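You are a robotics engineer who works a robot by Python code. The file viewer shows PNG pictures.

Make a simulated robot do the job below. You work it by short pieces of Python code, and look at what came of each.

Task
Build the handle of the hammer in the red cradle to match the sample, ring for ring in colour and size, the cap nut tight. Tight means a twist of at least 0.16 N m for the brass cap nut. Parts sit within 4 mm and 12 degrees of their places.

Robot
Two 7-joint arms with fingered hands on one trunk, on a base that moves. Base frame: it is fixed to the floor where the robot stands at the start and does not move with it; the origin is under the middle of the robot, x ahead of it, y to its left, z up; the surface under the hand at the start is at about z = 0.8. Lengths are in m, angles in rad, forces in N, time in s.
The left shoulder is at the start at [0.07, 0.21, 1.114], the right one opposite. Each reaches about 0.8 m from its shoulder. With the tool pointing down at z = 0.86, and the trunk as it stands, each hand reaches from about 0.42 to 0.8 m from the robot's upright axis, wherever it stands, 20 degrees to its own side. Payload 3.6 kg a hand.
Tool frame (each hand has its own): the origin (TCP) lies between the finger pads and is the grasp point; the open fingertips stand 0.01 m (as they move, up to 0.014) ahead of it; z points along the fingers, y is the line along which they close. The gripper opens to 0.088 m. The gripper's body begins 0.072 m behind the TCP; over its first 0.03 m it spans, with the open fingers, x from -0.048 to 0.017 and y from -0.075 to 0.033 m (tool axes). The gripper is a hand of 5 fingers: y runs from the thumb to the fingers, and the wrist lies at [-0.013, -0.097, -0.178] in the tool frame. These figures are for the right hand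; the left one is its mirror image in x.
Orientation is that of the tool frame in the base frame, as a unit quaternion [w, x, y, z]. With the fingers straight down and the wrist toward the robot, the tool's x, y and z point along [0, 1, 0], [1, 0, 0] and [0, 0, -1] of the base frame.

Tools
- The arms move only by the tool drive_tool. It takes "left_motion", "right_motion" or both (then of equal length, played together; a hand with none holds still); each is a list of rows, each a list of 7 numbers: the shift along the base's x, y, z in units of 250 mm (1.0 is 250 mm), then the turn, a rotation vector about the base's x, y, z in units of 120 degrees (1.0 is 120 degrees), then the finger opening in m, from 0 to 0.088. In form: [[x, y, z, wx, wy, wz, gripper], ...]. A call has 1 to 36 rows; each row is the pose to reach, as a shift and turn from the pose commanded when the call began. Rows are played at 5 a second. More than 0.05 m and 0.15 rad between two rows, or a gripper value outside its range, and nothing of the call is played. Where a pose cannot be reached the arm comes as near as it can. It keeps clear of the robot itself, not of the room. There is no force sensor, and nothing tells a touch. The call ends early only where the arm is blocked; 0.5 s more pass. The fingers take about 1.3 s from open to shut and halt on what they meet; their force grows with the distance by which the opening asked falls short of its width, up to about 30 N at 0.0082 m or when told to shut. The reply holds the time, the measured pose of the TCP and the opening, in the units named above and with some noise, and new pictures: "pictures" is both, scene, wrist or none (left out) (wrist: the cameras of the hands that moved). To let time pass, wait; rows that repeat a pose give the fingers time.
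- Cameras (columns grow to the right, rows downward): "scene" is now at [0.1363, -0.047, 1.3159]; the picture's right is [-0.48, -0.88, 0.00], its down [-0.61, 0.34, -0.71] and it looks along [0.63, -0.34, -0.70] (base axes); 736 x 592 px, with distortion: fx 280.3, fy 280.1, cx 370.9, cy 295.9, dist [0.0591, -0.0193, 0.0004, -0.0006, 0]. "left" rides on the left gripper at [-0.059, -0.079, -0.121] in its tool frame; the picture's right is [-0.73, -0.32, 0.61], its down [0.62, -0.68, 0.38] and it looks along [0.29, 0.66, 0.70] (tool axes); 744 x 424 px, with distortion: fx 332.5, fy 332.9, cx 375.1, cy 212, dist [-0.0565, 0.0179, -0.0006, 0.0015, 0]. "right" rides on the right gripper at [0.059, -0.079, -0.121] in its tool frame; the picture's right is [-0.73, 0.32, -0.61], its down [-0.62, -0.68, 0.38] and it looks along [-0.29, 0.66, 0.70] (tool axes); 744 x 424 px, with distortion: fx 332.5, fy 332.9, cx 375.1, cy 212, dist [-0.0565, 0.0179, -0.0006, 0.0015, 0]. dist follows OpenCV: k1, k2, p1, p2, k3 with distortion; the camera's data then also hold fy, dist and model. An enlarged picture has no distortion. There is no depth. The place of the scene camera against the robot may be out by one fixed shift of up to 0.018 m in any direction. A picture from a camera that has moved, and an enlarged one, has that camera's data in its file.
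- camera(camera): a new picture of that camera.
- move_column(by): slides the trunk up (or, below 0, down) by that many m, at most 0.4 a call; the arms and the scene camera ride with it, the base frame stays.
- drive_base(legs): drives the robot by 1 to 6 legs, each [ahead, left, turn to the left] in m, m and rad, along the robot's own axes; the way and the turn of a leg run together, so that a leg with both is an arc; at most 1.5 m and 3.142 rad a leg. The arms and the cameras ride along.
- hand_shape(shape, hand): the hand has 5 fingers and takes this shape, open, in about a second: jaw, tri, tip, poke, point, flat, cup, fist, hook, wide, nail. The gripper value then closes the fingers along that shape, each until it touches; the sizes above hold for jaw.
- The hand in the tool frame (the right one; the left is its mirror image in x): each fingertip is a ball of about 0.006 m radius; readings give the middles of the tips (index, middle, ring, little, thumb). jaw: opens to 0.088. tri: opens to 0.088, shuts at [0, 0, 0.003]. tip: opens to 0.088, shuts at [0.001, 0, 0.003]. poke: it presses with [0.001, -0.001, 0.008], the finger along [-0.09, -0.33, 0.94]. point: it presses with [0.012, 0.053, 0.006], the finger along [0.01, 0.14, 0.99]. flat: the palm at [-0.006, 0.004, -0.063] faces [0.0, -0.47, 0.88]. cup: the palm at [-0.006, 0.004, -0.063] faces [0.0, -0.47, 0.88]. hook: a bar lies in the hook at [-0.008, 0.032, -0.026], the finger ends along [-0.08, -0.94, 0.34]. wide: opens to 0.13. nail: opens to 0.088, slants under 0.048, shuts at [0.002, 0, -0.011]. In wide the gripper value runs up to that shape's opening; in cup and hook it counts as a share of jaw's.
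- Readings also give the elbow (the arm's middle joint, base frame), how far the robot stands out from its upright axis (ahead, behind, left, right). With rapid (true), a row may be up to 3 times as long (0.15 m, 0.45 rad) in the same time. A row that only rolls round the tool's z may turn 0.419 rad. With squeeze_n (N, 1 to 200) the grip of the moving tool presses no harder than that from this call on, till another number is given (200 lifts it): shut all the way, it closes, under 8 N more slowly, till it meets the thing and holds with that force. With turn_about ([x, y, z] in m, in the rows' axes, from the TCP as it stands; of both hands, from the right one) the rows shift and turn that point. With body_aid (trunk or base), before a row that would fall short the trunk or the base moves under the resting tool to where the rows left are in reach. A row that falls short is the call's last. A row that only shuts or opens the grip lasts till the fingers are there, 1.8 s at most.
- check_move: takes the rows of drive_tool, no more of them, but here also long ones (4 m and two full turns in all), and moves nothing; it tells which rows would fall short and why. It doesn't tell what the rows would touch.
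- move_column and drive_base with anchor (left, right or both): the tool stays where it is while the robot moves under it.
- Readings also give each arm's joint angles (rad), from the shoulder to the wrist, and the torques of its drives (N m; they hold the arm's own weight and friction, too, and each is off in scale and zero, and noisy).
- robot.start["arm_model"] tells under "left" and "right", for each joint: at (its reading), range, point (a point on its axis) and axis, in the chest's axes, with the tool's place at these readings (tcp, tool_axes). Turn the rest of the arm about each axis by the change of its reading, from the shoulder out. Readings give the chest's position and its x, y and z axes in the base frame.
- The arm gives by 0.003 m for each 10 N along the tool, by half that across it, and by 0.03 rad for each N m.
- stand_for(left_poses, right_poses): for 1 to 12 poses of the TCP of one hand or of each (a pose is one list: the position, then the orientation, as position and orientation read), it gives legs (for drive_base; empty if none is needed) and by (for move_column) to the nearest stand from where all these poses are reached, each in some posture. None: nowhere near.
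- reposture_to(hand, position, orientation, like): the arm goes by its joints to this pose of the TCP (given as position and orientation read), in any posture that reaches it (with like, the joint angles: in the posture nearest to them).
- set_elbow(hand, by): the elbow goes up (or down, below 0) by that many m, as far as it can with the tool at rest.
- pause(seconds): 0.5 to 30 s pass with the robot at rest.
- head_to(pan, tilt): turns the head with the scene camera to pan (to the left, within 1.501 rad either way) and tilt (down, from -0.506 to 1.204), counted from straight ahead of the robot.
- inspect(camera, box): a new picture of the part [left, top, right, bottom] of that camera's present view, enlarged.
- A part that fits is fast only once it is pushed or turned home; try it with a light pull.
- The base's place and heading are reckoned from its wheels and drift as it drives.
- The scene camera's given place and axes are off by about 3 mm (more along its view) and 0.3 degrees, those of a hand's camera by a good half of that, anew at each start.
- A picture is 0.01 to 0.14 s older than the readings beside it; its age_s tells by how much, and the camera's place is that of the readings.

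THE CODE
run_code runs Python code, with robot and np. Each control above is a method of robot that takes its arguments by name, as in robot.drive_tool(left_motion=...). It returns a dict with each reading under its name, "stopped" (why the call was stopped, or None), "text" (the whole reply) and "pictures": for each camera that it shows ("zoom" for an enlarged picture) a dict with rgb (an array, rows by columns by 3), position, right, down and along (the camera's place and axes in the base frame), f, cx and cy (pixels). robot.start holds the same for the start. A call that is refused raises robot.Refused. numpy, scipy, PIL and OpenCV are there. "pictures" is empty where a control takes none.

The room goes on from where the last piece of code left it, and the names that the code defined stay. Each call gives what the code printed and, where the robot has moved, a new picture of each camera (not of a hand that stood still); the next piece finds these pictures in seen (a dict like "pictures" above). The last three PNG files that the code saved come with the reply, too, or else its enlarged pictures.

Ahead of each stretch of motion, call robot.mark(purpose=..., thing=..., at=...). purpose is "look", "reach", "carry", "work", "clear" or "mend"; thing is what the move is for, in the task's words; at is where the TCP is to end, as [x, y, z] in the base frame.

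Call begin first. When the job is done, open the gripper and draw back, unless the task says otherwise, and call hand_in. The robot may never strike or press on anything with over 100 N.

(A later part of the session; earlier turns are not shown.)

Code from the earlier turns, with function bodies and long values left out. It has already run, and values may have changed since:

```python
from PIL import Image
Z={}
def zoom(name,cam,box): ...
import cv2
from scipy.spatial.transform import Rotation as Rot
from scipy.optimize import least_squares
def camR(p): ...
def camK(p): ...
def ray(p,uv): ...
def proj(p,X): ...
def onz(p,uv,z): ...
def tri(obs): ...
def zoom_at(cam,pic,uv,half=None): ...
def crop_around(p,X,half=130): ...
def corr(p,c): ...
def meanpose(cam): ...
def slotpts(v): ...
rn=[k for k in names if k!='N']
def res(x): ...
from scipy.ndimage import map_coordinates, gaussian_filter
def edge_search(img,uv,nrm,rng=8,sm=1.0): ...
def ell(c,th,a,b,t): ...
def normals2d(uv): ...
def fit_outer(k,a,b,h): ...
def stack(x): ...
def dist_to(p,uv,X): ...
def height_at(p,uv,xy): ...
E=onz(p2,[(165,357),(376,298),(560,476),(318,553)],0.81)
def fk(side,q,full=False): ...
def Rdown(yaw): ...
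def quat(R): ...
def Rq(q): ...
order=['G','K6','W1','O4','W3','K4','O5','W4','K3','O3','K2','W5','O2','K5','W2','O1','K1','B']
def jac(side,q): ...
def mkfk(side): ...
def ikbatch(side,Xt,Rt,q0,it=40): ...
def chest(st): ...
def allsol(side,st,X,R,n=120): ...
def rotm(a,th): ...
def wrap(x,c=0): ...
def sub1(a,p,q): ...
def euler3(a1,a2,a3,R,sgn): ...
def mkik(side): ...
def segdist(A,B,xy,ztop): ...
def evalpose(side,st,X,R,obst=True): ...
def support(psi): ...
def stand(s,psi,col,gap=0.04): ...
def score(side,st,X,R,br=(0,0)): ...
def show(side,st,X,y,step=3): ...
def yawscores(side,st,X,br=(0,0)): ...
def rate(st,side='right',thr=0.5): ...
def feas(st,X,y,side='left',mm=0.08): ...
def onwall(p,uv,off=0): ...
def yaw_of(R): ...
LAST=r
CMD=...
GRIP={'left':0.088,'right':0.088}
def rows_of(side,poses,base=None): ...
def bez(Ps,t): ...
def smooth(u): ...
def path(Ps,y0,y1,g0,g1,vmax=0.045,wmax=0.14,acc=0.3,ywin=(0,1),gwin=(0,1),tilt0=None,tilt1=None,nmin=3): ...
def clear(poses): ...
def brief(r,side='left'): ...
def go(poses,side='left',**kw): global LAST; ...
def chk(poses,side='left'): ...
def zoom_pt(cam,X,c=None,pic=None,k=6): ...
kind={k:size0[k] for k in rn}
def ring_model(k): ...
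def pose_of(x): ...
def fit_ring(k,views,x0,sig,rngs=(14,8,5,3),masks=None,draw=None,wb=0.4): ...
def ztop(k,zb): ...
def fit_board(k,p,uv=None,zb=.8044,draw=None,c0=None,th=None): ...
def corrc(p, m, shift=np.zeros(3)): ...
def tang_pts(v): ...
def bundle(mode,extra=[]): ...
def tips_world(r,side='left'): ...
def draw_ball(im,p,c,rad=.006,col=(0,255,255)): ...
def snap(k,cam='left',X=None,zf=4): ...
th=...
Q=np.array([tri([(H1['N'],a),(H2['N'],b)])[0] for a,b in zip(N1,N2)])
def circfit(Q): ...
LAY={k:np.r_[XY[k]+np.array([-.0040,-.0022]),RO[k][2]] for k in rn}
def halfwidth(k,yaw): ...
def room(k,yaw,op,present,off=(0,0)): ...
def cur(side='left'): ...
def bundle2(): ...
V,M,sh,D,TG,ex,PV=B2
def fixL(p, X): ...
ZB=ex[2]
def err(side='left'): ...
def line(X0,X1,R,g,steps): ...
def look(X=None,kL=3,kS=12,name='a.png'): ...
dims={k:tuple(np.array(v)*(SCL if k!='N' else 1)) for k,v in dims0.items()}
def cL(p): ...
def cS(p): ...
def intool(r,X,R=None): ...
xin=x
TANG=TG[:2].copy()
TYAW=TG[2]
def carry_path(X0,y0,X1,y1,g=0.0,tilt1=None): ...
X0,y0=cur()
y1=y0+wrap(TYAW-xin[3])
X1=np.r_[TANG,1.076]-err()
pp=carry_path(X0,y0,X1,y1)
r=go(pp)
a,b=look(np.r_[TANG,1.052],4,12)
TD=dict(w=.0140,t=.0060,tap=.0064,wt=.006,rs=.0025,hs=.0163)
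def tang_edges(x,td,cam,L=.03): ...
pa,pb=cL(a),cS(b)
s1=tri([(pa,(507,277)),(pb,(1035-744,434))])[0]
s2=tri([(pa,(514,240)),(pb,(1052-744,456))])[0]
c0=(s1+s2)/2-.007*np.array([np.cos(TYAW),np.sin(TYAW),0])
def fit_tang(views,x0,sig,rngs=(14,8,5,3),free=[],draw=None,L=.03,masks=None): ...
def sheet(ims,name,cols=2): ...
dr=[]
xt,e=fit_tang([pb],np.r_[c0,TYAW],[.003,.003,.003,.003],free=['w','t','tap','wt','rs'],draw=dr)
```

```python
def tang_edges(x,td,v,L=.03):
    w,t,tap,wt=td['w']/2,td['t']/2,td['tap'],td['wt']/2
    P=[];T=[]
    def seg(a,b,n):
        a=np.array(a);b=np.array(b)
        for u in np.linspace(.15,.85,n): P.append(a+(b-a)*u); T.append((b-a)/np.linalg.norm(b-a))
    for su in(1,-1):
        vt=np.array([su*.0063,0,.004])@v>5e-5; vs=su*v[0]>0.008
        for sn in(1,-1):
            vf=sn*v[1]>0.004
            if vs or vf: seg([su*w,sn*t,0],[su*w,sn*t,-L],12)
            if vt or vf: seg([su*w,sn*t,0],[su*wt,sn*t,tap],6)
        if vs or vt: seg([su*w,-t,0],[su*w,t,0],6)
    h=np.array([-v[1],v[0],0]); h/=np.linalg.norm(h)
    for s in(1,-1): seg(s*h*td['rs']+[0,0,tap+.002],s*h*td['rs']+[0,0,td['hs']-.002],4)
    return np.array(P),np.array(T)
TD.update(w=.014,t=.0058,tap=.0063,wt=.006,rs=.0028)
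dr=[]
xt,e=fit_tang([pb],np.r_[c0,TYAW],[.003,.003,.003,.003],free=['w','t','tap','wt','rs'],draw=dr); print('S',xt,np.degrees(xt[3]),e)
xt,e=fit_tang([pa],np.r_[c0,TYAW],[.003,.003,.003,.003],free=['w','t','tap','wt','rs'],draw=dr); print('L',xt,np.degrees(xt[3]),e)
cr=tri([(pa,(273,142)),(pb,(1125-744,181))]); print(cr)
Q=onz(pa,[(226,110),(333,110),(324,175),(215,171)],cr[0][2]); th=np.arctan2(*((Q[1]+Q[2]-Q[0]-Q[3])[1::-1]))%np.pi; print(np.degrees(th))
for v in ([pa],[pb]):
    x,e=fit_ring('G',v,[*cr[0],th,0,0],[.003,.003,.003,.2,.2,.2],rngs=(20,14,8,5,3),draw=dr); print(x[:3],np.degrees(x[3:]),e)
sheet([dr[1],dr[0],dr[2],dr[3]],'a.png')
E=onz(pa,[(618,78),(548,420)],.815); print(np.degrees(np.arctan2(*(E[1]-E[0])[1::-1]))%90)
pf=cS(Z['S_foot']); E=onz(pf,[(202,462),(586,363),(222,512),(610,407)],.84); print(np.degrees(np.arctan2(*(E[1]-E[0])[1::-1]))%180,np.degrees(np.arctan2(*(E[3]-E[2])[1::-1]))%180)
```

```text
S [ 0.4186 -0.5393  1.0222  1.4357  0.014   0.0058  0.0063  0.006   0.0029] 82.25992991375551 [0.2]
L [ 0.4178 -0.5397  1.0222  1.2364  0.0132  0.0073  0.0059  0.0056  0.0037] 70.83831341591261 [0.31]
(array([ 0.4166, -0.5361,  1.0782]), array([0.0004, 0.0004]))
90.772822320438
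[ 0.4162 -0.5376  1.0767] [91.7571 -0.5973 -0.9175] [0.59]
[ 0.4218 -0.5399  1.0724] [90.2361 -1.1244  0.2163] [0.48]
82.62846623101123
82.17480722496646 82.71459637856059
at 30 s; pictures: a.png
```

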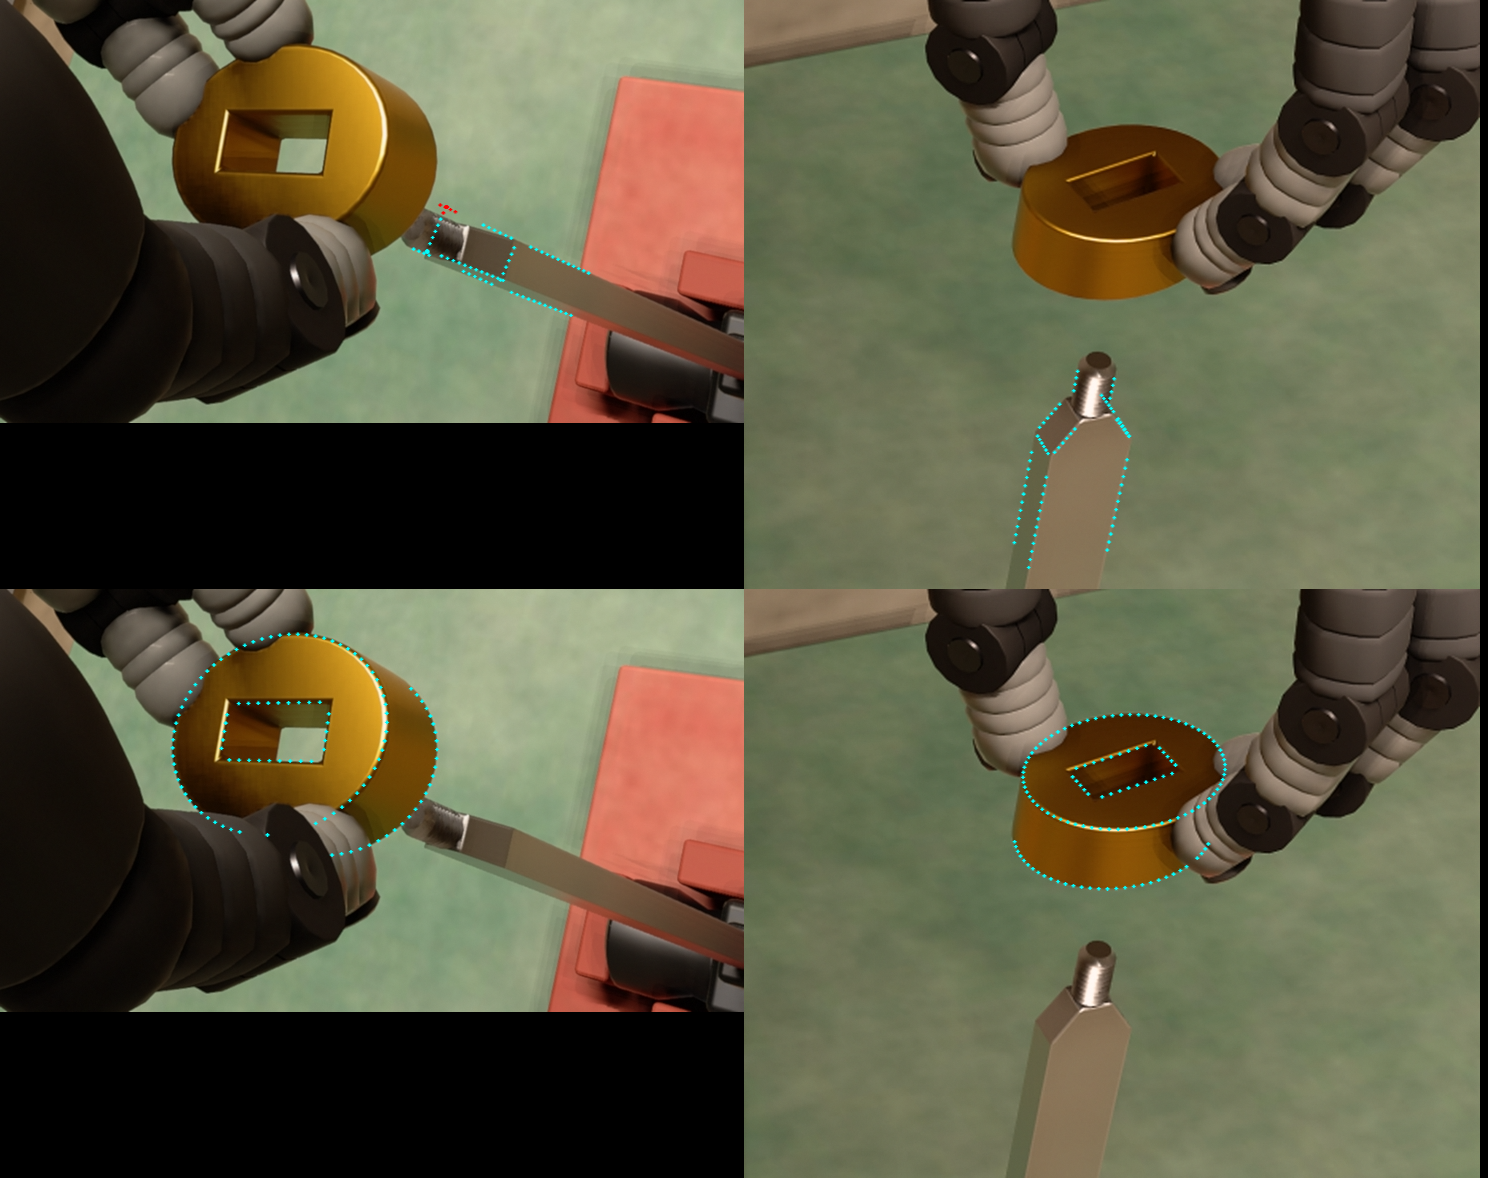

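```python
TYAW=np.radians(82.4); TD.update(rs=.0029); SL,SWD=.0154,.0073
def capsules(r):
    R=Rq(r['left_orientation']); X=np.array(r['left_position']); f=np.array(r['left_fingertips']); C=[]
    for i in(0,1):
        t=f[i]+[0,.001,-.001]; C+=[(t,t+[0,.007,-.010],.0072),(t+[0,.007,-.010],t+[0,.016,-.035],.009)]
    t=f[4]+[0,0,-.001]; C+=[(t,t+[0,-.009,-.012],.0078),(t+[0,-.009,-.012],t+[0,-.018,-.04],.0105),(t+[0,-.018,-.04],t+[0,-.03,-.07],.016)]
    return [(R@a+X,R@b+X,rad) for a,b,rad in C]
def occluded(Pw,cam,caps):
    v=cam-Pw; v/=np.linalg.norm(v,axis=1)[:,None]; m=np.zeros(len(Pw),bool)
    for a,b,rad in caps:
        for u in np.linspace(0,1,7):
            d=a+(b-a)*u-Pw; t=np.maximum(np.sum(d*v,1),0); m|=np.linalg.norm(d-t[:,None]*v,axis=1)<rad
    return m
def occ_ring(Pw,cam,k,x,mar=.001):
    a,b,h=dims[kind[k]]; c,R=pose_of(x); P=(Pw-c)@R; C=(cam-c)@R; m=np.zeros(len(P),bool)
    for z in np.linspace(-h,0,5):
        t=(z-P[:,2])/(C[2]-P[:,2]); Q=P+(C-P)*t[:,None]; m|=(t>0)&((Q[:,0]/(a+mar))**2+(Q[:,1]/(b+mar))**2<1)
    return m
def fastproj(p,R,X):
    Xc=(X-p['position'])@R.T; return Xc[:,:2]/Xc[:,2:]*p['f']+[p['cx'],p['cy']]
def joint_fit(k,pa,pb,r,xr0,xt0,draw=None,rngs=(22,14,8,5,3,3),sr=(.004,.004,.004,.2,.15,.15),st=(.003,.003,.002),L=.05,off0=(0,0),so=8.,use_tang=True):
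    m=ring_model(k); views=[pa]+([pb] if pb is not None else []); Rs=[camR(p) for p in views]; caps=capsules(r)
    imgs=[gaussian_filter(np.sqrt(p['rgb'].astype(float))*16,(1,1,0)) for p in views]
    Rt=Rot.from_rotvec([0,0,TYAW]).as_matrix(); TE=[[e@Rt.T for e in tang_edges(None,TD,Rt.T@(p['position']-xt0),L)] for p in views]
    x0=np.r_[xr0,xt0,off0]; sig=np.r_[sr,st,so,so]; x=x0.copy(); nr=len(m['P'])
    def pts(x,i):
        c,R=pose_of(x); return np.r_[m['P']@R.T+c,TE[i][0]+x[6:9]],np.r_[m['T']@R.T,TE[i][1]],R
    def uvs(x,i): return fastproj(views[i],Rs[i],pts(x,i)[0])+(x[9:11] if i==1 else 0)
    for rg in rngs:
        T=[]
        for i,p in enumerate(views):
            Pw,Tw,R=pts(x,i); uv=uvs(x,i); d=fastproj(p,Rs[i],Pw+1e-4*Tw)-fastproj(p,Rs[i],Pw); n=np.c_[d[:,1],-d[:,0]]; n/=np.linalg.norm(n,axis=1)[:,None]
            v=p['position']-Pw[:nr]; f=np.sum((m['N']@R.T)*v,1)/np.linalg.norm(v,axis=1)
            w=np.r_[np.where(m['typ']==0,np.where(f<0,1,.35),np.where(m['typ']==1,.8*(f>0.1),0.5)),np.ones(len(Pw)-nr)*use_tang]
            e,g=edge_search(imgs[i],uv,n,rg if i==0 else max(3,rg*.7)); w=w*(g>0.9)*~occluded(Pw,p['position'],caps)
            w[nr:]*=~occ_ring(Pw[nr:],p['position'],k,x); T.append((e,n,w))
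        def rf(x): return np.concatenate([np.sum((uvs(x,i)-e)*n,1) for i,(e,n,w) in enumerate(T)])
        W0=np.concatenate([w for e,n,w in T])
        for it in range(4):
            r0=rf(x); hs=sig*1e-3; J=np.array([(rf(x+np.eye(len(x))[j]*hs[j])-r0)/1e-3 for j in range(len(x))]).T
            Wt=W0**2/(1+(r0/max(.8,rg/4))**2)/4.
            Hm=J.T@(J*Wt[:,None])+np.eye(len(x)); x=x-sig*np.linalg.solve(Hm,J.T@(Wt*r0)+(x-x0)/sig)
    r0=rf(x); cov=np.linalg.inv(Hm)*np.outer(sig,sig); A=np.zeros((3,len(x))); A[:,:3]=np.eye(3); A[:,6:9]=-np.eye(3)
    q=[];o=0
    for i,(e,n,w) in enumerate(T):
        rr=np.abs(r0[o:o+len(w)]); o+=len(w)
        for sl in(slice(0,nr),slice(nr,None)):
            ww=w[sl]>0; q.append('%d/%d'%((rr[sl][ww]<1.5).sum(),ww.sum()))
        if draw is not None:
            im=views[i]['rgb'].copy()
            for u,ww,r_ in zip(uvs(x,i),w,rr):
                if ww>0: cv2.circle(im,tuple(int(round(t*16)) for t in u),18,(0,255,255) if r_<1.5 else (255,0,0),-1,cv2.LINE_AA,4)
            draw.append(im)
    return x,np.sqrt(np.diag(A@cov@A.T)),q
UN=np.array([np.cos(TYAW),np.sin(TYAW),0]); NN=np.array([np.sin(TYAW),-np.cos(TYAW),0])
def report(k,x,sd,q,r):
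    h=dims[kind[k]][2]; c,R=pose_of(x); bot=c-h*R[:,2]; d=bot-x[6:9]
    print(k,'bottom-tang: long %.2f narrow %.2f mm, over stud top %.1f mm; dyaw %.1f tilt %s'%(d@UN*1e3,d@NN*1e3,(d[2]-TD['hs'])*1e3,np.degrees(wrap(2*(x[3]-TYAW))/2),np.degrees(x[4:6]).round(1)),'sd',(sd*1e3).round(2),q)
    print('   tang',x[6:9],'scene off',x[9:].round(1),'ring in tool',(intool(r,c)*1e3).round(1))
dr=[]
xj,sd,q=joint_fit('G',pa,pb,LAST,[.4164,-.537,1.0775,np.radians(91),0,0],np.array([.4185,-.5396,1.0224]),draw=dr); report('G',xj,sd,q,LAST)
sheet(dr,'a.png')
```

```text
G bottom-tang: long 3.25 narrow -2.44 mm, over stud top 27.6 mm; dyaw 8.8 tilt [1.2 0.3] sd [0.1  0.14 0.21] ['65/87', '75/79', '76/101', '61/70']
   tang [ 0.4184 -0.5401  1.0225] scene off [-5.3  2. ] ring in tool [-2.9 -0.9 -3.1]
at 30 s; pictures: a.png
```

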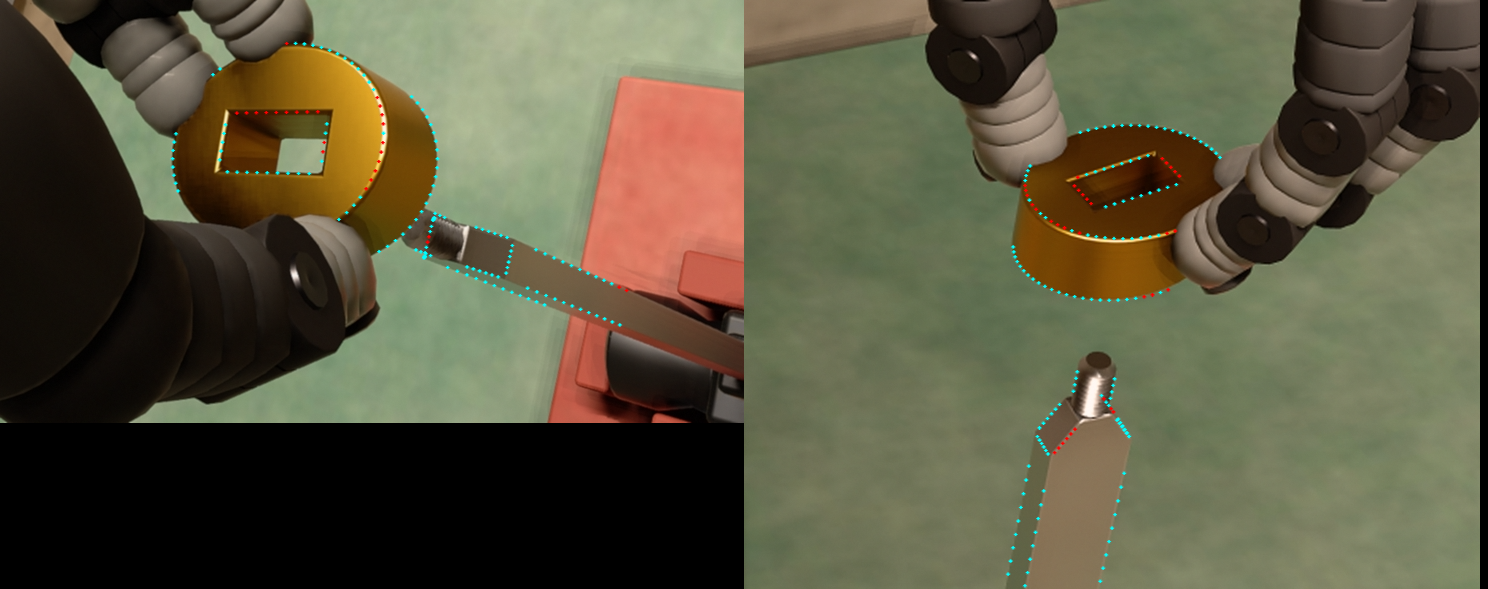

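```python
def aim(k,x,gap,r,tilt_gain=1.0,bias=(0,0)):
    # commanded pose that puts the ring's underside 'gap' over the stud's top, in line with the tang
    h=dims[kind[k]][2]; c,R=pose_of(x); bot=c-h*R[:,2]
    dR=Rot.from_rotvec([0,0,-wrap(2*(x[3]-TYAW))/2])*Rot.from_rotvec([-x[4]*tilt_gain,-x[5]*tilt_gain,0]); dR=dR.as_matrix()
    tgt=x[6:9]+[0,0,TD['hs']+gap]+bias[0]*UN+bias[1]*NN; Xm=np.array(r['left_position'])
    return CMD['left'][0]+(tgt+dR@(Xm-bot)-Xm), dR@CMD['left'][1]
def blend(X1,R1,g,us,lead=1.0):
    X0,R0=CMD['left']; rv=Rot.from_matrix(R1@R0.T).as_rotvec(); out=[]
    for u in us:
        w=min(1,u*lead); X=X0+(X1-X0)*np.array([w,w,u]); out.append((X,Rot.from_rotvec(rv*w).as_matrix()@R0,g))
    return out
def measure(k,xr,xt,off=(0,0),name='a.png',**kw):
    Xc=np.r_[xt[:2],(xr[2]+xt[2])/2-.004]
    a=zoom_pt('left',Xc,None,None,4); ps=robot.camera(camera='scene')['pictures']['scene']
    b=zoom_at('scene',ps,proj(cS(ps),Xc),(736/24,592/24)); dr=[]
    x,sd,q=joint_fit(k,cL(a),cS(b),LAST,xr,np.array(xt),draw=dr,off0=off,**kw); report(k,x,sd,q,LAST); sheet(dr,name); return x
def predict(x,r0,r1):
    # ring pose carried along with the hand from reading r0 to r1
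    R0=Rq(r0['left_orientation']); R1=Rq(r1['left_orientation']); dR=R1@R0.T; c,R=pose_of(x)
    c=dR@(c-np.array(r0['left_position']))+np.array(r1['left_position']); R=dR@R
    z=R[:,2]; tl=np.cross([0,0,1.],z); Rz=Rot.from_rotvec(tl).as_matrix().T@R
    return np.r_[c,np.arctan2(Rz[1,0],Rz[0,0]),tl[:2]]
r0=LAST; X1,R1=aim('G',xj,.002,LAST,0.5)
r=go(blend(X1,R1,0,[.2,.5,.8,.95,1],1.25)); print(r['left_fingertips'])
xj=measure('G',predict(xj,r0,r),xj[6:9],xj[9:],st=(.0015,.0015,.0007))
```

```text
t 31.7 stop None pos [0.4184, -0.544, 1.0491] err mm [-1.3 -1.3 -2.3] rot err [0.0033 0.0032 0.0046] yaw -151.8 gap 0.0185
   q [1.635, 0.644, -1.623, 1.386, 2.204, -1.246, -1.138] elbow [0.4919, -0.2123, 1.2282] chest [-0.0039, -0.1989, 1.2118]
[[-0.0069, 0.0135, 0.0029], [0.0072, 0.0143, 0.0026], [0.0217, -0.0031, -0.0551], [0.0306, -0.0038, -0.0589], [0.0003, -0.0173, 0.001]]
G bottom-tang: long -0.75 narrow 0.83 mm, over stud top 1.9 mm; dyaw 0.1 tilt [ 0.7 -0.3] sd [0.1  0.13 0.18] ['63/87', '43/44', '94/100', '66/67']
   tang [ 0.4184 -0.54    1.0222] scene off [-3.7 -0.5] ring in tool [-2.4 -1.9 -3.1]
at 32 s; pictures: scene, left, a.png
```

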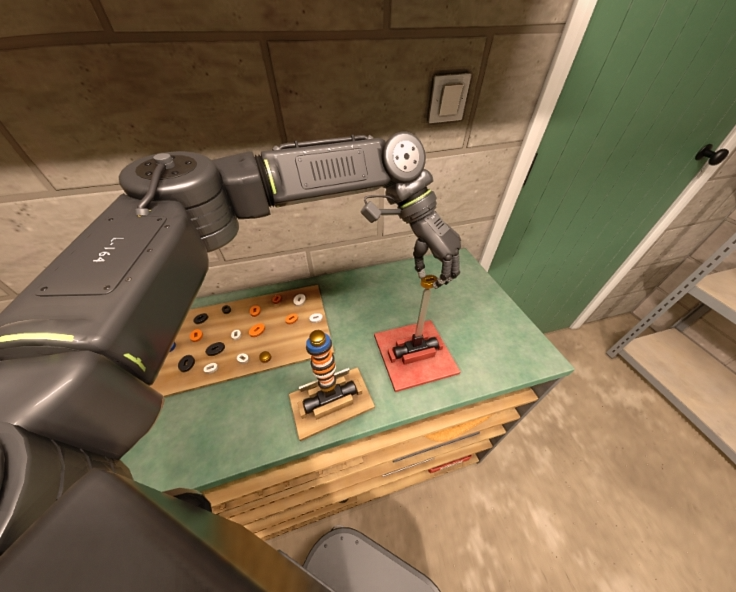

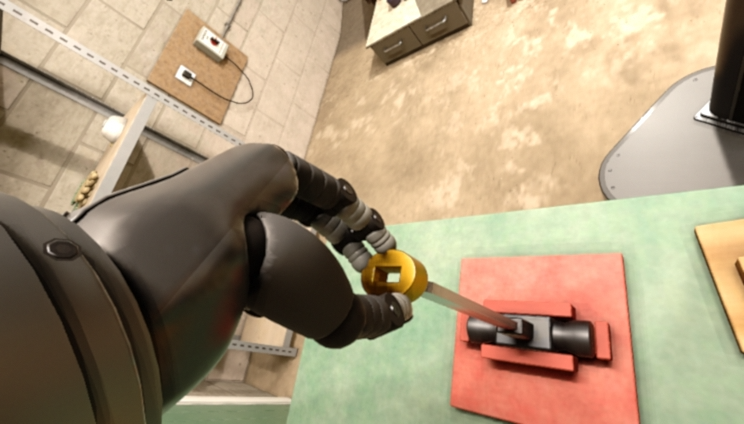

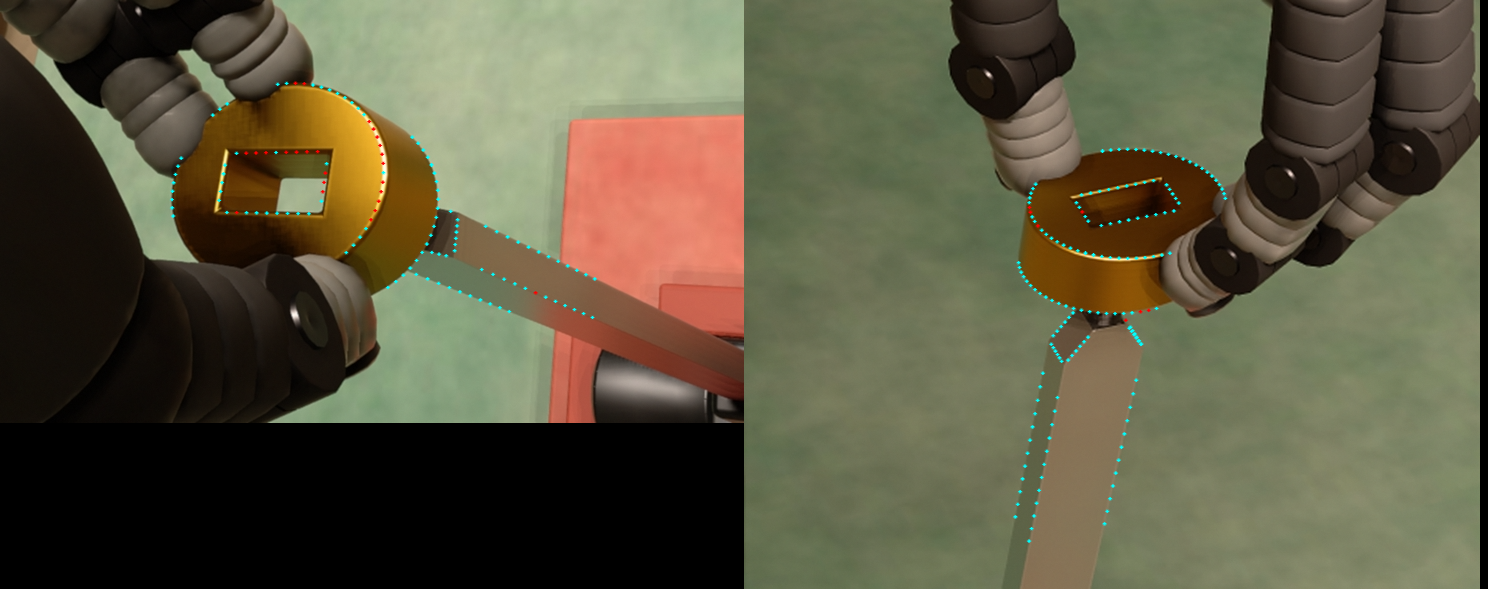

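```python
def thread(k,x,depth,r,g=0.0):
    # depth: how far the ring's underside goes below the stud's top
    X1,R1=aim(k,x,0.0005,r,0.5); pp=[(X1,R1,g)]; z=0.0005
    for s in [.003,.004,.005,.006,.007,.009,.010,.010,.010]:
        rest=depth+z
        if rest<1e-6: break
        s=min(s,rest if rest<.004 else max(rest*.7,.003)); z-=s; pp.append((X1+[0,0,z-.0005],R1,g))
    if depth+z>1e-6: pp.append((X1+[0,0,-depth-.0005],R1,g))
    return pp
r0=LAST; pp=thread('G',xj,.050,LAST); print(len(pp),[round(p[0][2],4) for p in pp])
robot.mark(purpose='carry',thing='brass ring',at=list(map(float,pp[-1][0])))
r=go(pp); print(r['left_fingertips'],r['left_joint torques'],r0['left_joint torques'])
a,b=look(np.array(r['left_position'])+[0,0,.012],2.5,8)
```

```text
10 [np.float64(1.05), np.float64(1.047), np.float64(1.043), np.float64(1.038), np.float64(1.032), np.float64(1.025), np.float64(1.016), np.float64(1.006), np.float64(1.0014), np.float64(0.9995)]
t 34.1 stop None pos [0.4185, -0.5418, 0.9958] err mm [-0.5 -0.  -3.7] rot err [ 0.0007  0.0055 -0.0033] yaw -152.4 gap 0.0186
   q [1.553, 0.641, -1.66, 1.379, 2.185, -1.168, -1.21] elbow [0.4937, -0.2109, 1.2029] chest [-0.0024, -0.1993, 1.2111]
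[[-0.0069, 0.0135, 0.0029], [0.0072, 0.0143, 0.0026], [0.0217, -0.0031, -0.0551], [0.0306, -0.0038, -0.0589], [0.0003, -0.0173, 0.001]] [17.16, -0.69, 7.02, 0.33, 0.8, 0.39, -0.43] [17.73, -0.29, 7.41, 0.71, 0.97, 0.25, -0.33]
at 34 s; pictures: scene, left, a.png
```

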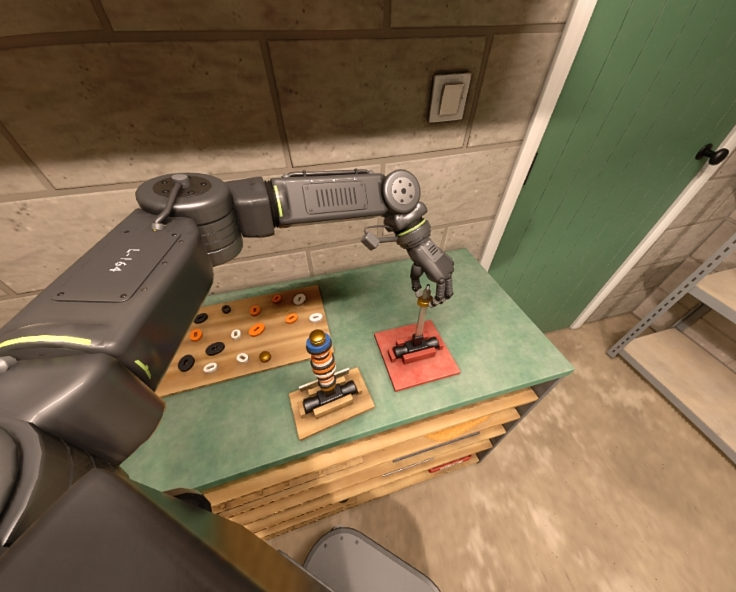

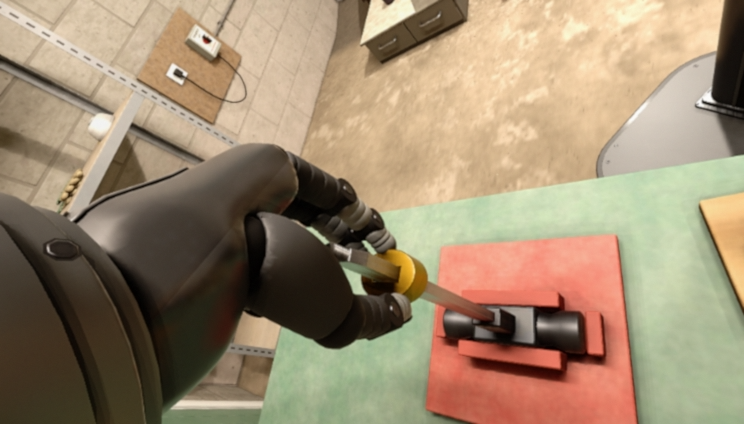

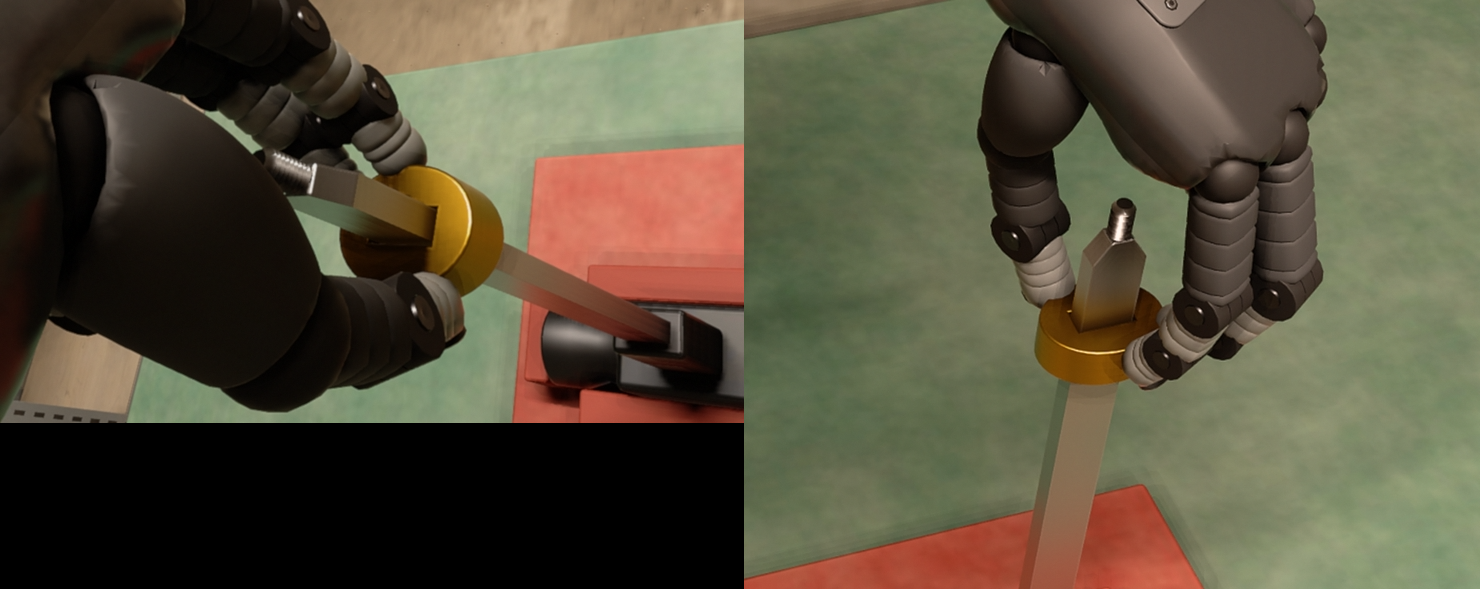

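```python
NAME={'G':'brass ring','B':'blue ring','N':'brass cap nut'}
for k in rn:
    if k not in NAME: NAME[k]={'L':'large','M':'medium','S':'small'}[kind[k]]+' '+{'K':'black','W':'white','O':'orange'}[k[0]]+' ring'
PYAW={}
for k in order[1:]:
    y=(np.degrees(LAY[k][2])-90+90)%180-90
    if k in('K6','K2','O2','W2') and y>0: y-=180
    PYAW[k]=y
print({k:round(v) for k,v in PYAW.items()})
def opening(k): return 2*dims[kind[k]][1]+.012
def release(k,gopen,ztop=1.066):
    X0,R0=CMD['left']; X1=np.r_[X0[:2],ztop]; robot.mark(purpose='clear',thing=NAME[k],at=list(map(float,X1)))
    n=[.008,.018,.025,.025] if X1[2]-X0[2]>.045 else [.008,.016,.016]
    return go([(X0,R0,gopen)]+line(X0,X1,R0,gopen,n))
def reach_path(k,yaw=None,zh=.846):
    X0,y0=cur(); X1=np.r_[LAY[k][:2],zh]; y1=np.radians(PYAW[k] if yaw is None else yaw)
    tl=Rot.from_matrix(Rdown(y0).T@CMD['left'][1]).as_rotvec()
    y0=wrap(y0,-1.0)
    return path([X0,X0+[.05,.035,.035],np.r_[X0[:2]+[.13,.10],1.11],X1+[0,0,.16],X1],y0,y1,GRIP['left'],opening(k),ywin=(.02,.9),acc=.4,tilt0=tl)
def see_ring(k,name='a.png',c=None,sr=(.004,.004,.002,.1,.01,.01)):
    c=np.r_[LAY[k][:2],ztop(k,ZB)] if c is None else c
    a=zoom_pt('left',c,None,None,4); dr=[]
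    x,sd,q=joint_fit(k,cL(a),None,LAST,np.r_[c,LAY[k][2],0,0],np.array([0,0,2.]),draw=dr,rngs=(30,20,14,8,5,3,3),sr=sr,use_tang=False)
    print(k,'seen',x[:3],'vs plan mm',((x[:3]-c)*1e3).round(1),'dyaw %.1f'%np.degrees(x[3]-LAY[k][2]),'tilt',np.degrees(x[4:6]).round(1),q[0],'in tool',(intool(LAST,x[:3])*1e3).round(1))
    Image.fromarray(dr[0]).save(name); return x[:6],cL(a)
r=release('G',.040)
k='K6'; pp=reach_path(k); print(len(pp),clear(pp),chk(pp))
robot.mark(purpose='reach',thing=NAME[k],at=[*map(float,LAY[k][:2]),0.821])
r=go(pp); xk,pk=see_ring(k)
def stackpic(name='b.png',z=.93,kk=6):
    ps=robot.camera(camera='scene')['pictures']['scene']; p=zoom_at('scene',ps,proj(cS(ps),np.r_[TANG,z]),(736/2/kk,592/2/kk)); Image.fromarray(p['rgb']).save(name); return p
p=stackpic()
```

```text
{'K6': -116, 'W1': 1, 'O4': 53, 'W3': -53, 'K4': 26, 'O5': 22, 'W4': 58, 'K3': 10, 'O3': 32, 'K2': -101, 'W5': -3, 'O2': -100, 'K5': -79, 'W2': -97, 'O1': -90, 'K1': 41, 'B': -81}
t 36.7 stop None pos [0.4211, -0.5437, 1.0648] err mm [ 2.1 -1.9 -1.2] rot err [ 0.0007  0.0055 -0.0033] yaw -152.4 gap 0.0393
   q [1.672, 0.648, -1.628, 1.384, 2.234, -1.265, -1.143] elbow [0.4933, -0.2108, 1.2362] chest [-0.0023, -0.1994, 1.2111]
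12 [0.109 0.023] every row is in reach
t 40.5 stop None pos [0.5507, -0.3381, 0.8442] err mm [ 1.3 -1.3 -1.8] rot err [-0.0006  0.0063 -0.0025] yaw -116.2 gap 0.0383
   q [1.276, 1.234, -1.812, 1.559, 2.199, -0.703, -1.276] elbow [0.4941, -0.0262, 1.1705] chest [-0.0015, -0.1965, 1.2134]
K6 seen [ 0.5492 -0.3374  0.8181] vs plan mm [-0.2 -0.5 -1.3] dyaw 0.9 tilt [ 0.1 -0. ] 106/111 in tool [-1.5 -0.1 26.1]
at 41 s; pictures: scene, left, a.png, b.png
```

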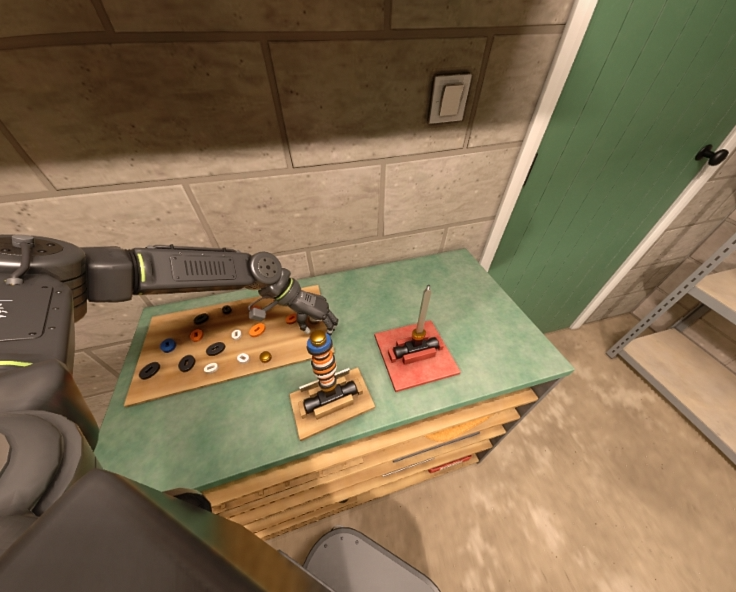

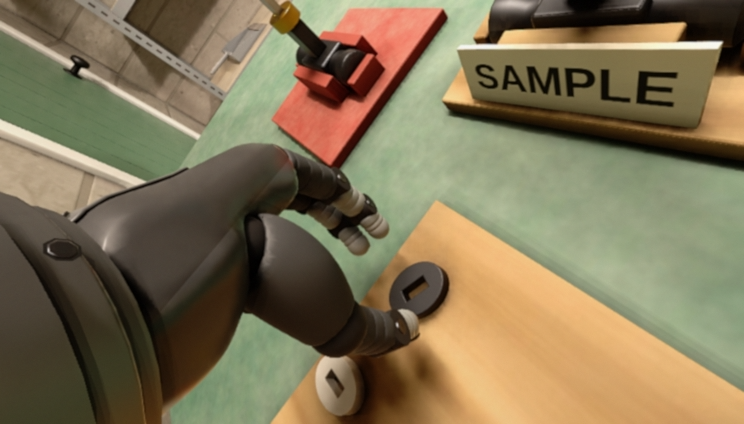

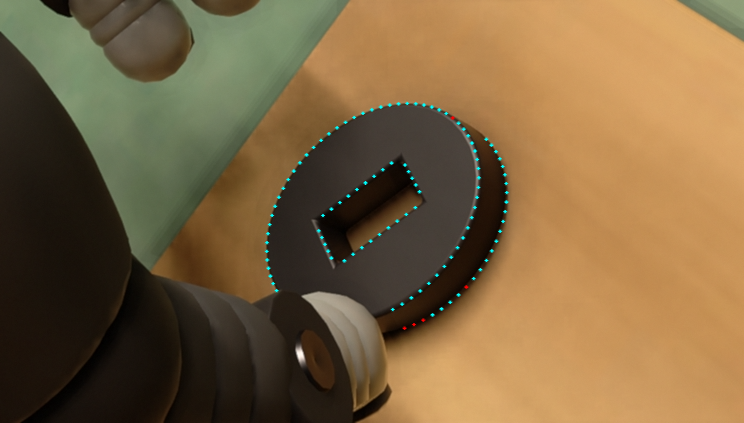

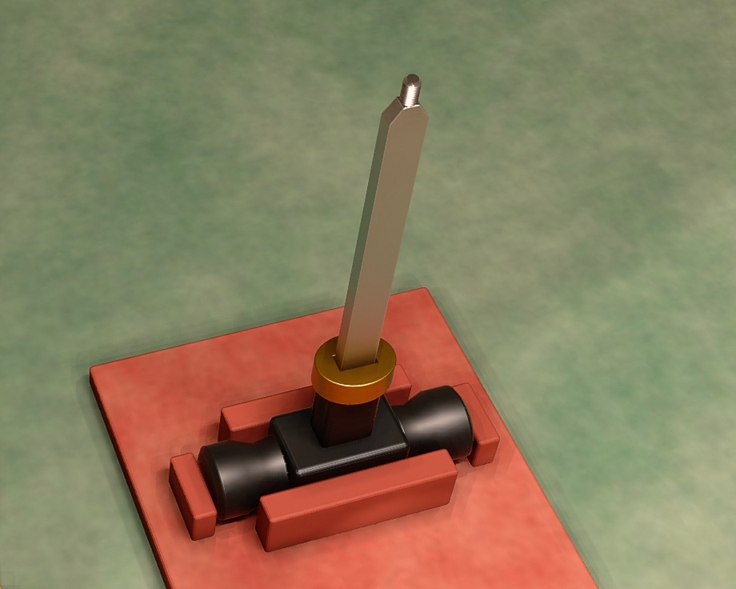

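```python
CAMT=np.array([-.0589,-.0794,-.1203])
def tcp_from_cam(p,r):
    # TCP that belongs to the same reading as the (uncorrected) picture p
    return p['position']-Rq(r['left_orientation'])@CAMT
BOARD_T=.0087
def grasp(k,x,sq=10,dyaw_max=.12):
    global XIN,RIN
    h=dims[kind[k]][2]; X0,R0=CMD['left']; Xm=np.array(LAST['left_position'])
    pic=robot.camera(camera='left')['pictures']['left']; Xm=(Xm+tcp_from_cam(pic,LAST))/2
    c=np.array(x[:3]); zc=.7*c[2]+.3*ztop(k,ZB); v=c-cL(pic)['position']; c=c+v*(zc-c[2])/v[2]
    tgt=np.r_[c[:2],c[2]-h+BOARD_T]; X1=X0+tgt-Xm
    dy=np.clip(x[3]-LAY[k][2],-dyaw_max,dyaw_max); R1=Rot.from_rotvec([0,0,dy]).as_matrix()@R0
    pp=blend(X1,R1,GRIP['left'],[.3,.65,.88,1.0],1.5)+[(X1,R1,GRIP['left']),(X1,R1,0.0)]
    r=go(pp,squeeze_n=sq); print('   tips',r['left_fingertips'][:2],r['left_fingertips'][4],'tau',r['left_joint torques'])
    a=zoom_pt('left',c,None,None,4); dr=[]
    xx,sd,q=joint_fit(k,cL(a),None,r,np.r_[c,x[3],0,0],np.array([0,0,2.]),draw=dr,rngs=(30,20,14,8,5,3,3),sr=(.003,.003,.0015,.1,.08,.08),use_tang=False)
    print(k,'held',xx[:3],'moved mm',((xx[:3]-c)*1e3).round(1),'dyaw %.1f'%np.degrees(xx[3]-x[3]),'tilt',np.degrees(xx[4:6]).round(1),q[0],'in tool',(intool(r,xx[:3])*1e3).round(1))
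    Image.fromarray(dr[0]).save('a.png'); XIN=xx[:6]; RIN=r
    return r
r=grasp(k,xk)
```

```text
t 43.3 stop None pos [0.5487, -0.3374, 0.8203] err mm [ 0.2 -1.7 -1.1] rot err [-0.0006  0.0063  0.0006] yaw -115.2 gap 0.0188
   q [1.25, 1.201, -1.855, 1.517, 2.255, -0.644, -1.333] elbow [0.4955, -0.0355, 1.1649] chest [-0.0025, -0.197, 1.2124]
   tips [[-0.0085, 0.0157, 0.0039], [0.0068, 0.0155, 0.003]] [-0.0001, -0.0168, 0.0013] tau [11.24, 2.53, 5.47, 1.32, 0.64, 0.04, -0.35]
K6 held [ 0.5499 -0.338   0.8188] moved mm [ 0.7 -0.9  0.3] dyaw 0.2 tilt [-0.9 -0.8] 64/67 in tool [1.3 0.1 1.5]
at 43 s; pictures: scene, left, a.png
```

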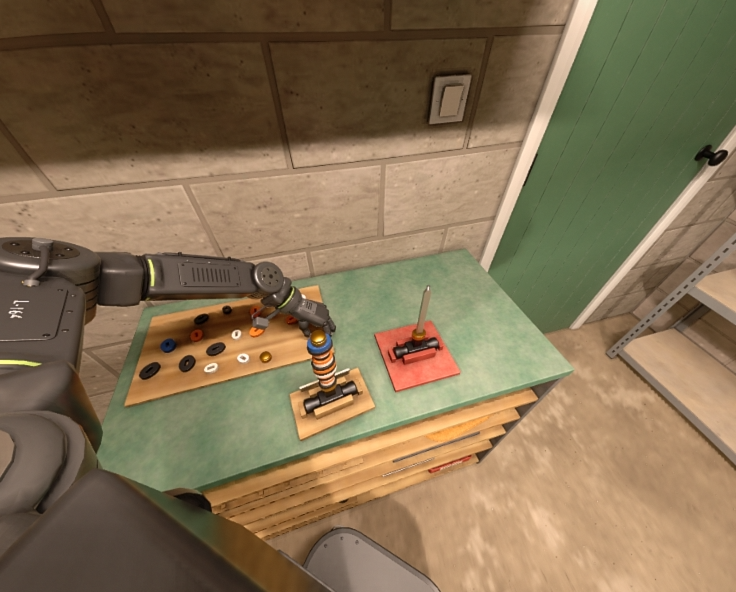

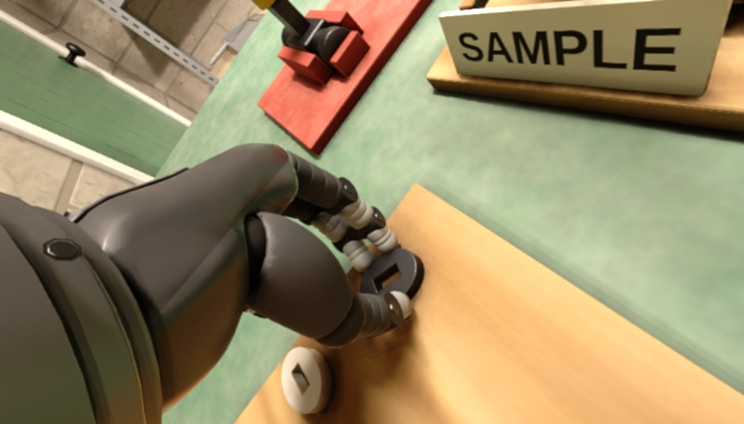

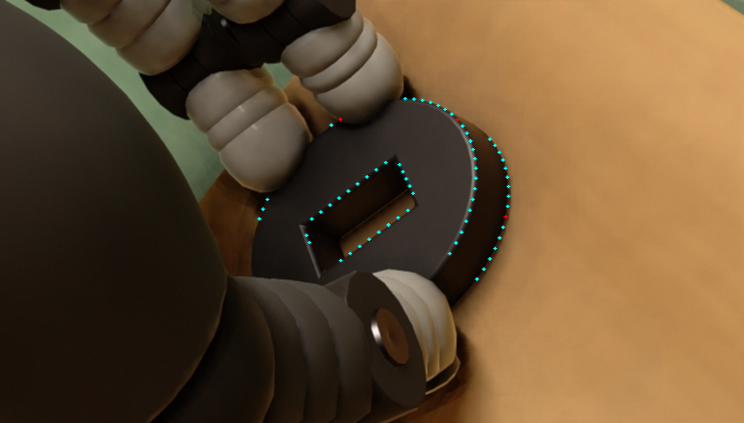

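```python
robot.mark(purpose='carry',thing=NAME[k],at=[*map(float,TANG),1.0])
X0,R0=CMD['left']; r0=LAST
r=go([(X0+[0,0,.004],R0,0),(X0+[0,0,.012],R0,0),(X0+[0,0,.02],R0,0)]); print(r['left_fingertips'])
def see_held(k,r0,name='a.png'):
    global XIN,RIN
    xp=predict(XIN,RIN,LAST); a=zoom_pt('left',xp[:3],None,None,4); dr=[]
    xx,sd,q=joint_fit(k,cL(a),None,LAST,xp,np.array([0,0,2.]),draw=dr,rngs=(30,20,14,8,5,3,3),sr=(.003,.003,.002,.15,.15,.15),use_tang=False)
    print(k,'held',xx[:3],'moved mm',((xx[:3]-xp[:3])*1e3).round(1),'dyaw %.1f'%np.degrees(xx[3]-xp[3]),'tilt',np.degrees(xx[4:6]).round(1),q[0],'in tool',(intool(LAST,xx[:3])*1e3).round(1))
    Image.fromarray(dr[0]).save(name); XIN=xx[:6]; RIN=LAST
see_held(k,r0)
```

```text
t 44.6 stop None pos [0.5482, -0.3369, 0.8405] err mm [-0.3 -1.2 -0.9] rot err [-0.0006  0.0063  0.0006] yaw -115.2 gap 0.0143
   q [1.293, 1.234, -1.852, 1.566, 2.21, -0.67, -1.271] elbow [0.4941, -0.0278, 1.1684] chest [-0.0022, -0.1971, 1.2123]
[[-0.0086, 0.0114, 0.0021], [0.0078, 0.013, 0.003], [0.0215, -0.0037, -0.0543], [0.0304, -0.0056, -0.0585], [0.0007, -0.0151, 0.0022]]
K6 held [ 0.5498 -0.3353  0.8377] moved mm [ 0.4  2.2 -1.3] dyaw -4.3 tilt [-7.5  0.6] 47/64 in tool [ 0.8 -2.1  2.8]
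at 45 s; pictures: scene, left, a.png
```

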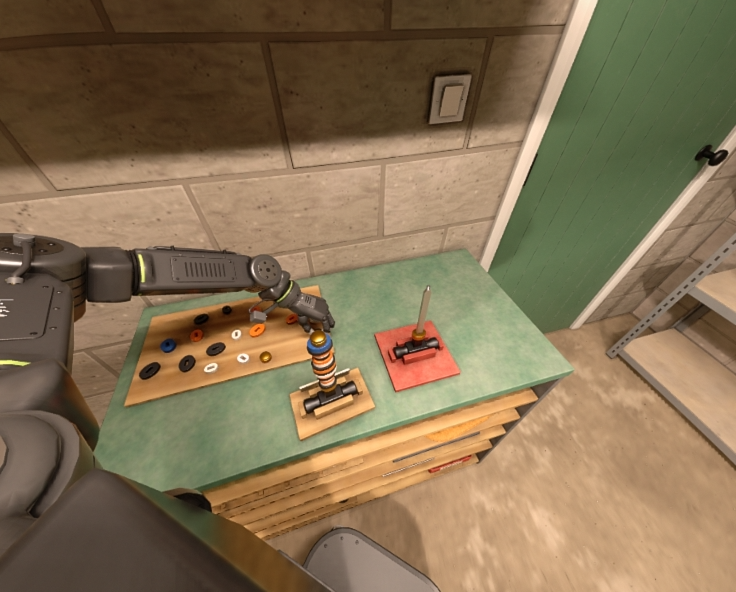

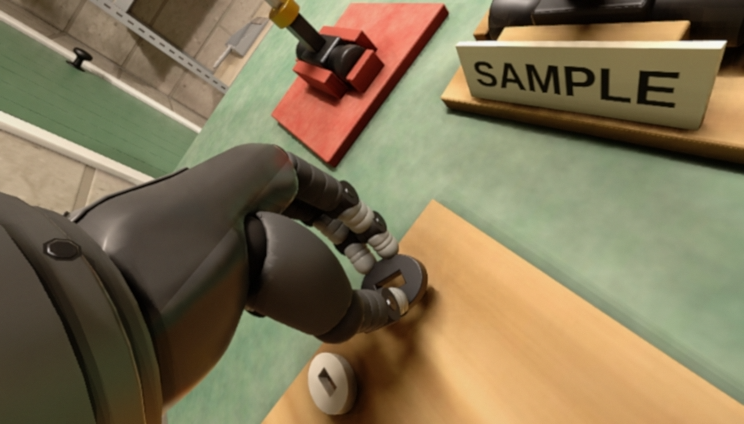

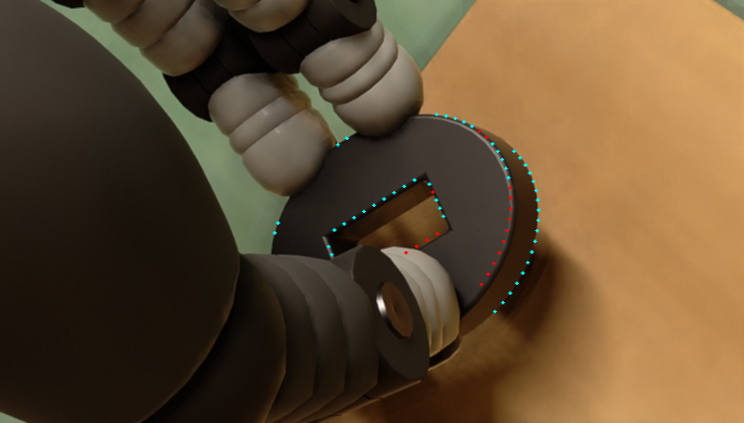

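```python
xp=XIN.copy(); a=zoom_pt('left',xp[:3]+[0,0,.002],None,None,4); dr=[]
for t0 in(-.15,-.3):
    xx,sd,q=joint_fit(k,cL(a),None,LAST,np.r_[xp[:4],t0,t0/-2],np.array([0,0,2.]),draw=dr,rngs=(30,20,14,8,5,3,3),sr=(.004,.004,.004,.3,.4,.4),use_tang=False)
    print(xx[:3],np.degrees(xx[3:6]).round(1),q[0],(intool(LAST,xx[:3])*1e3).round(1))
im=(255*(a['rgb']/255.)**.6).astype(np.uint8); tw=tips_world(LAST)
for i in(0,1,4): draw_ball(im,cL(a),tw[i])
ps=robot.camera(camera='scene')['pictures']['scene']; b=zoom_at('scene',ps,proj(cS(ps),xp[:3]),(736/24,592/24))
sheet([im,dr[1],b['rgb']],'a.png')
```

```text
[ 0.5499 -0.3355  0.8372] [150.9 -10.4   2.3] 60/62 [ 0.9 -1.9  3.3]
[ 0.5499 -0.3355  0.8372] [150.9 -10.5   2.6] 61/63 [ 0.9 -2.   3.3]
at 45 s; pictures: a.png
```

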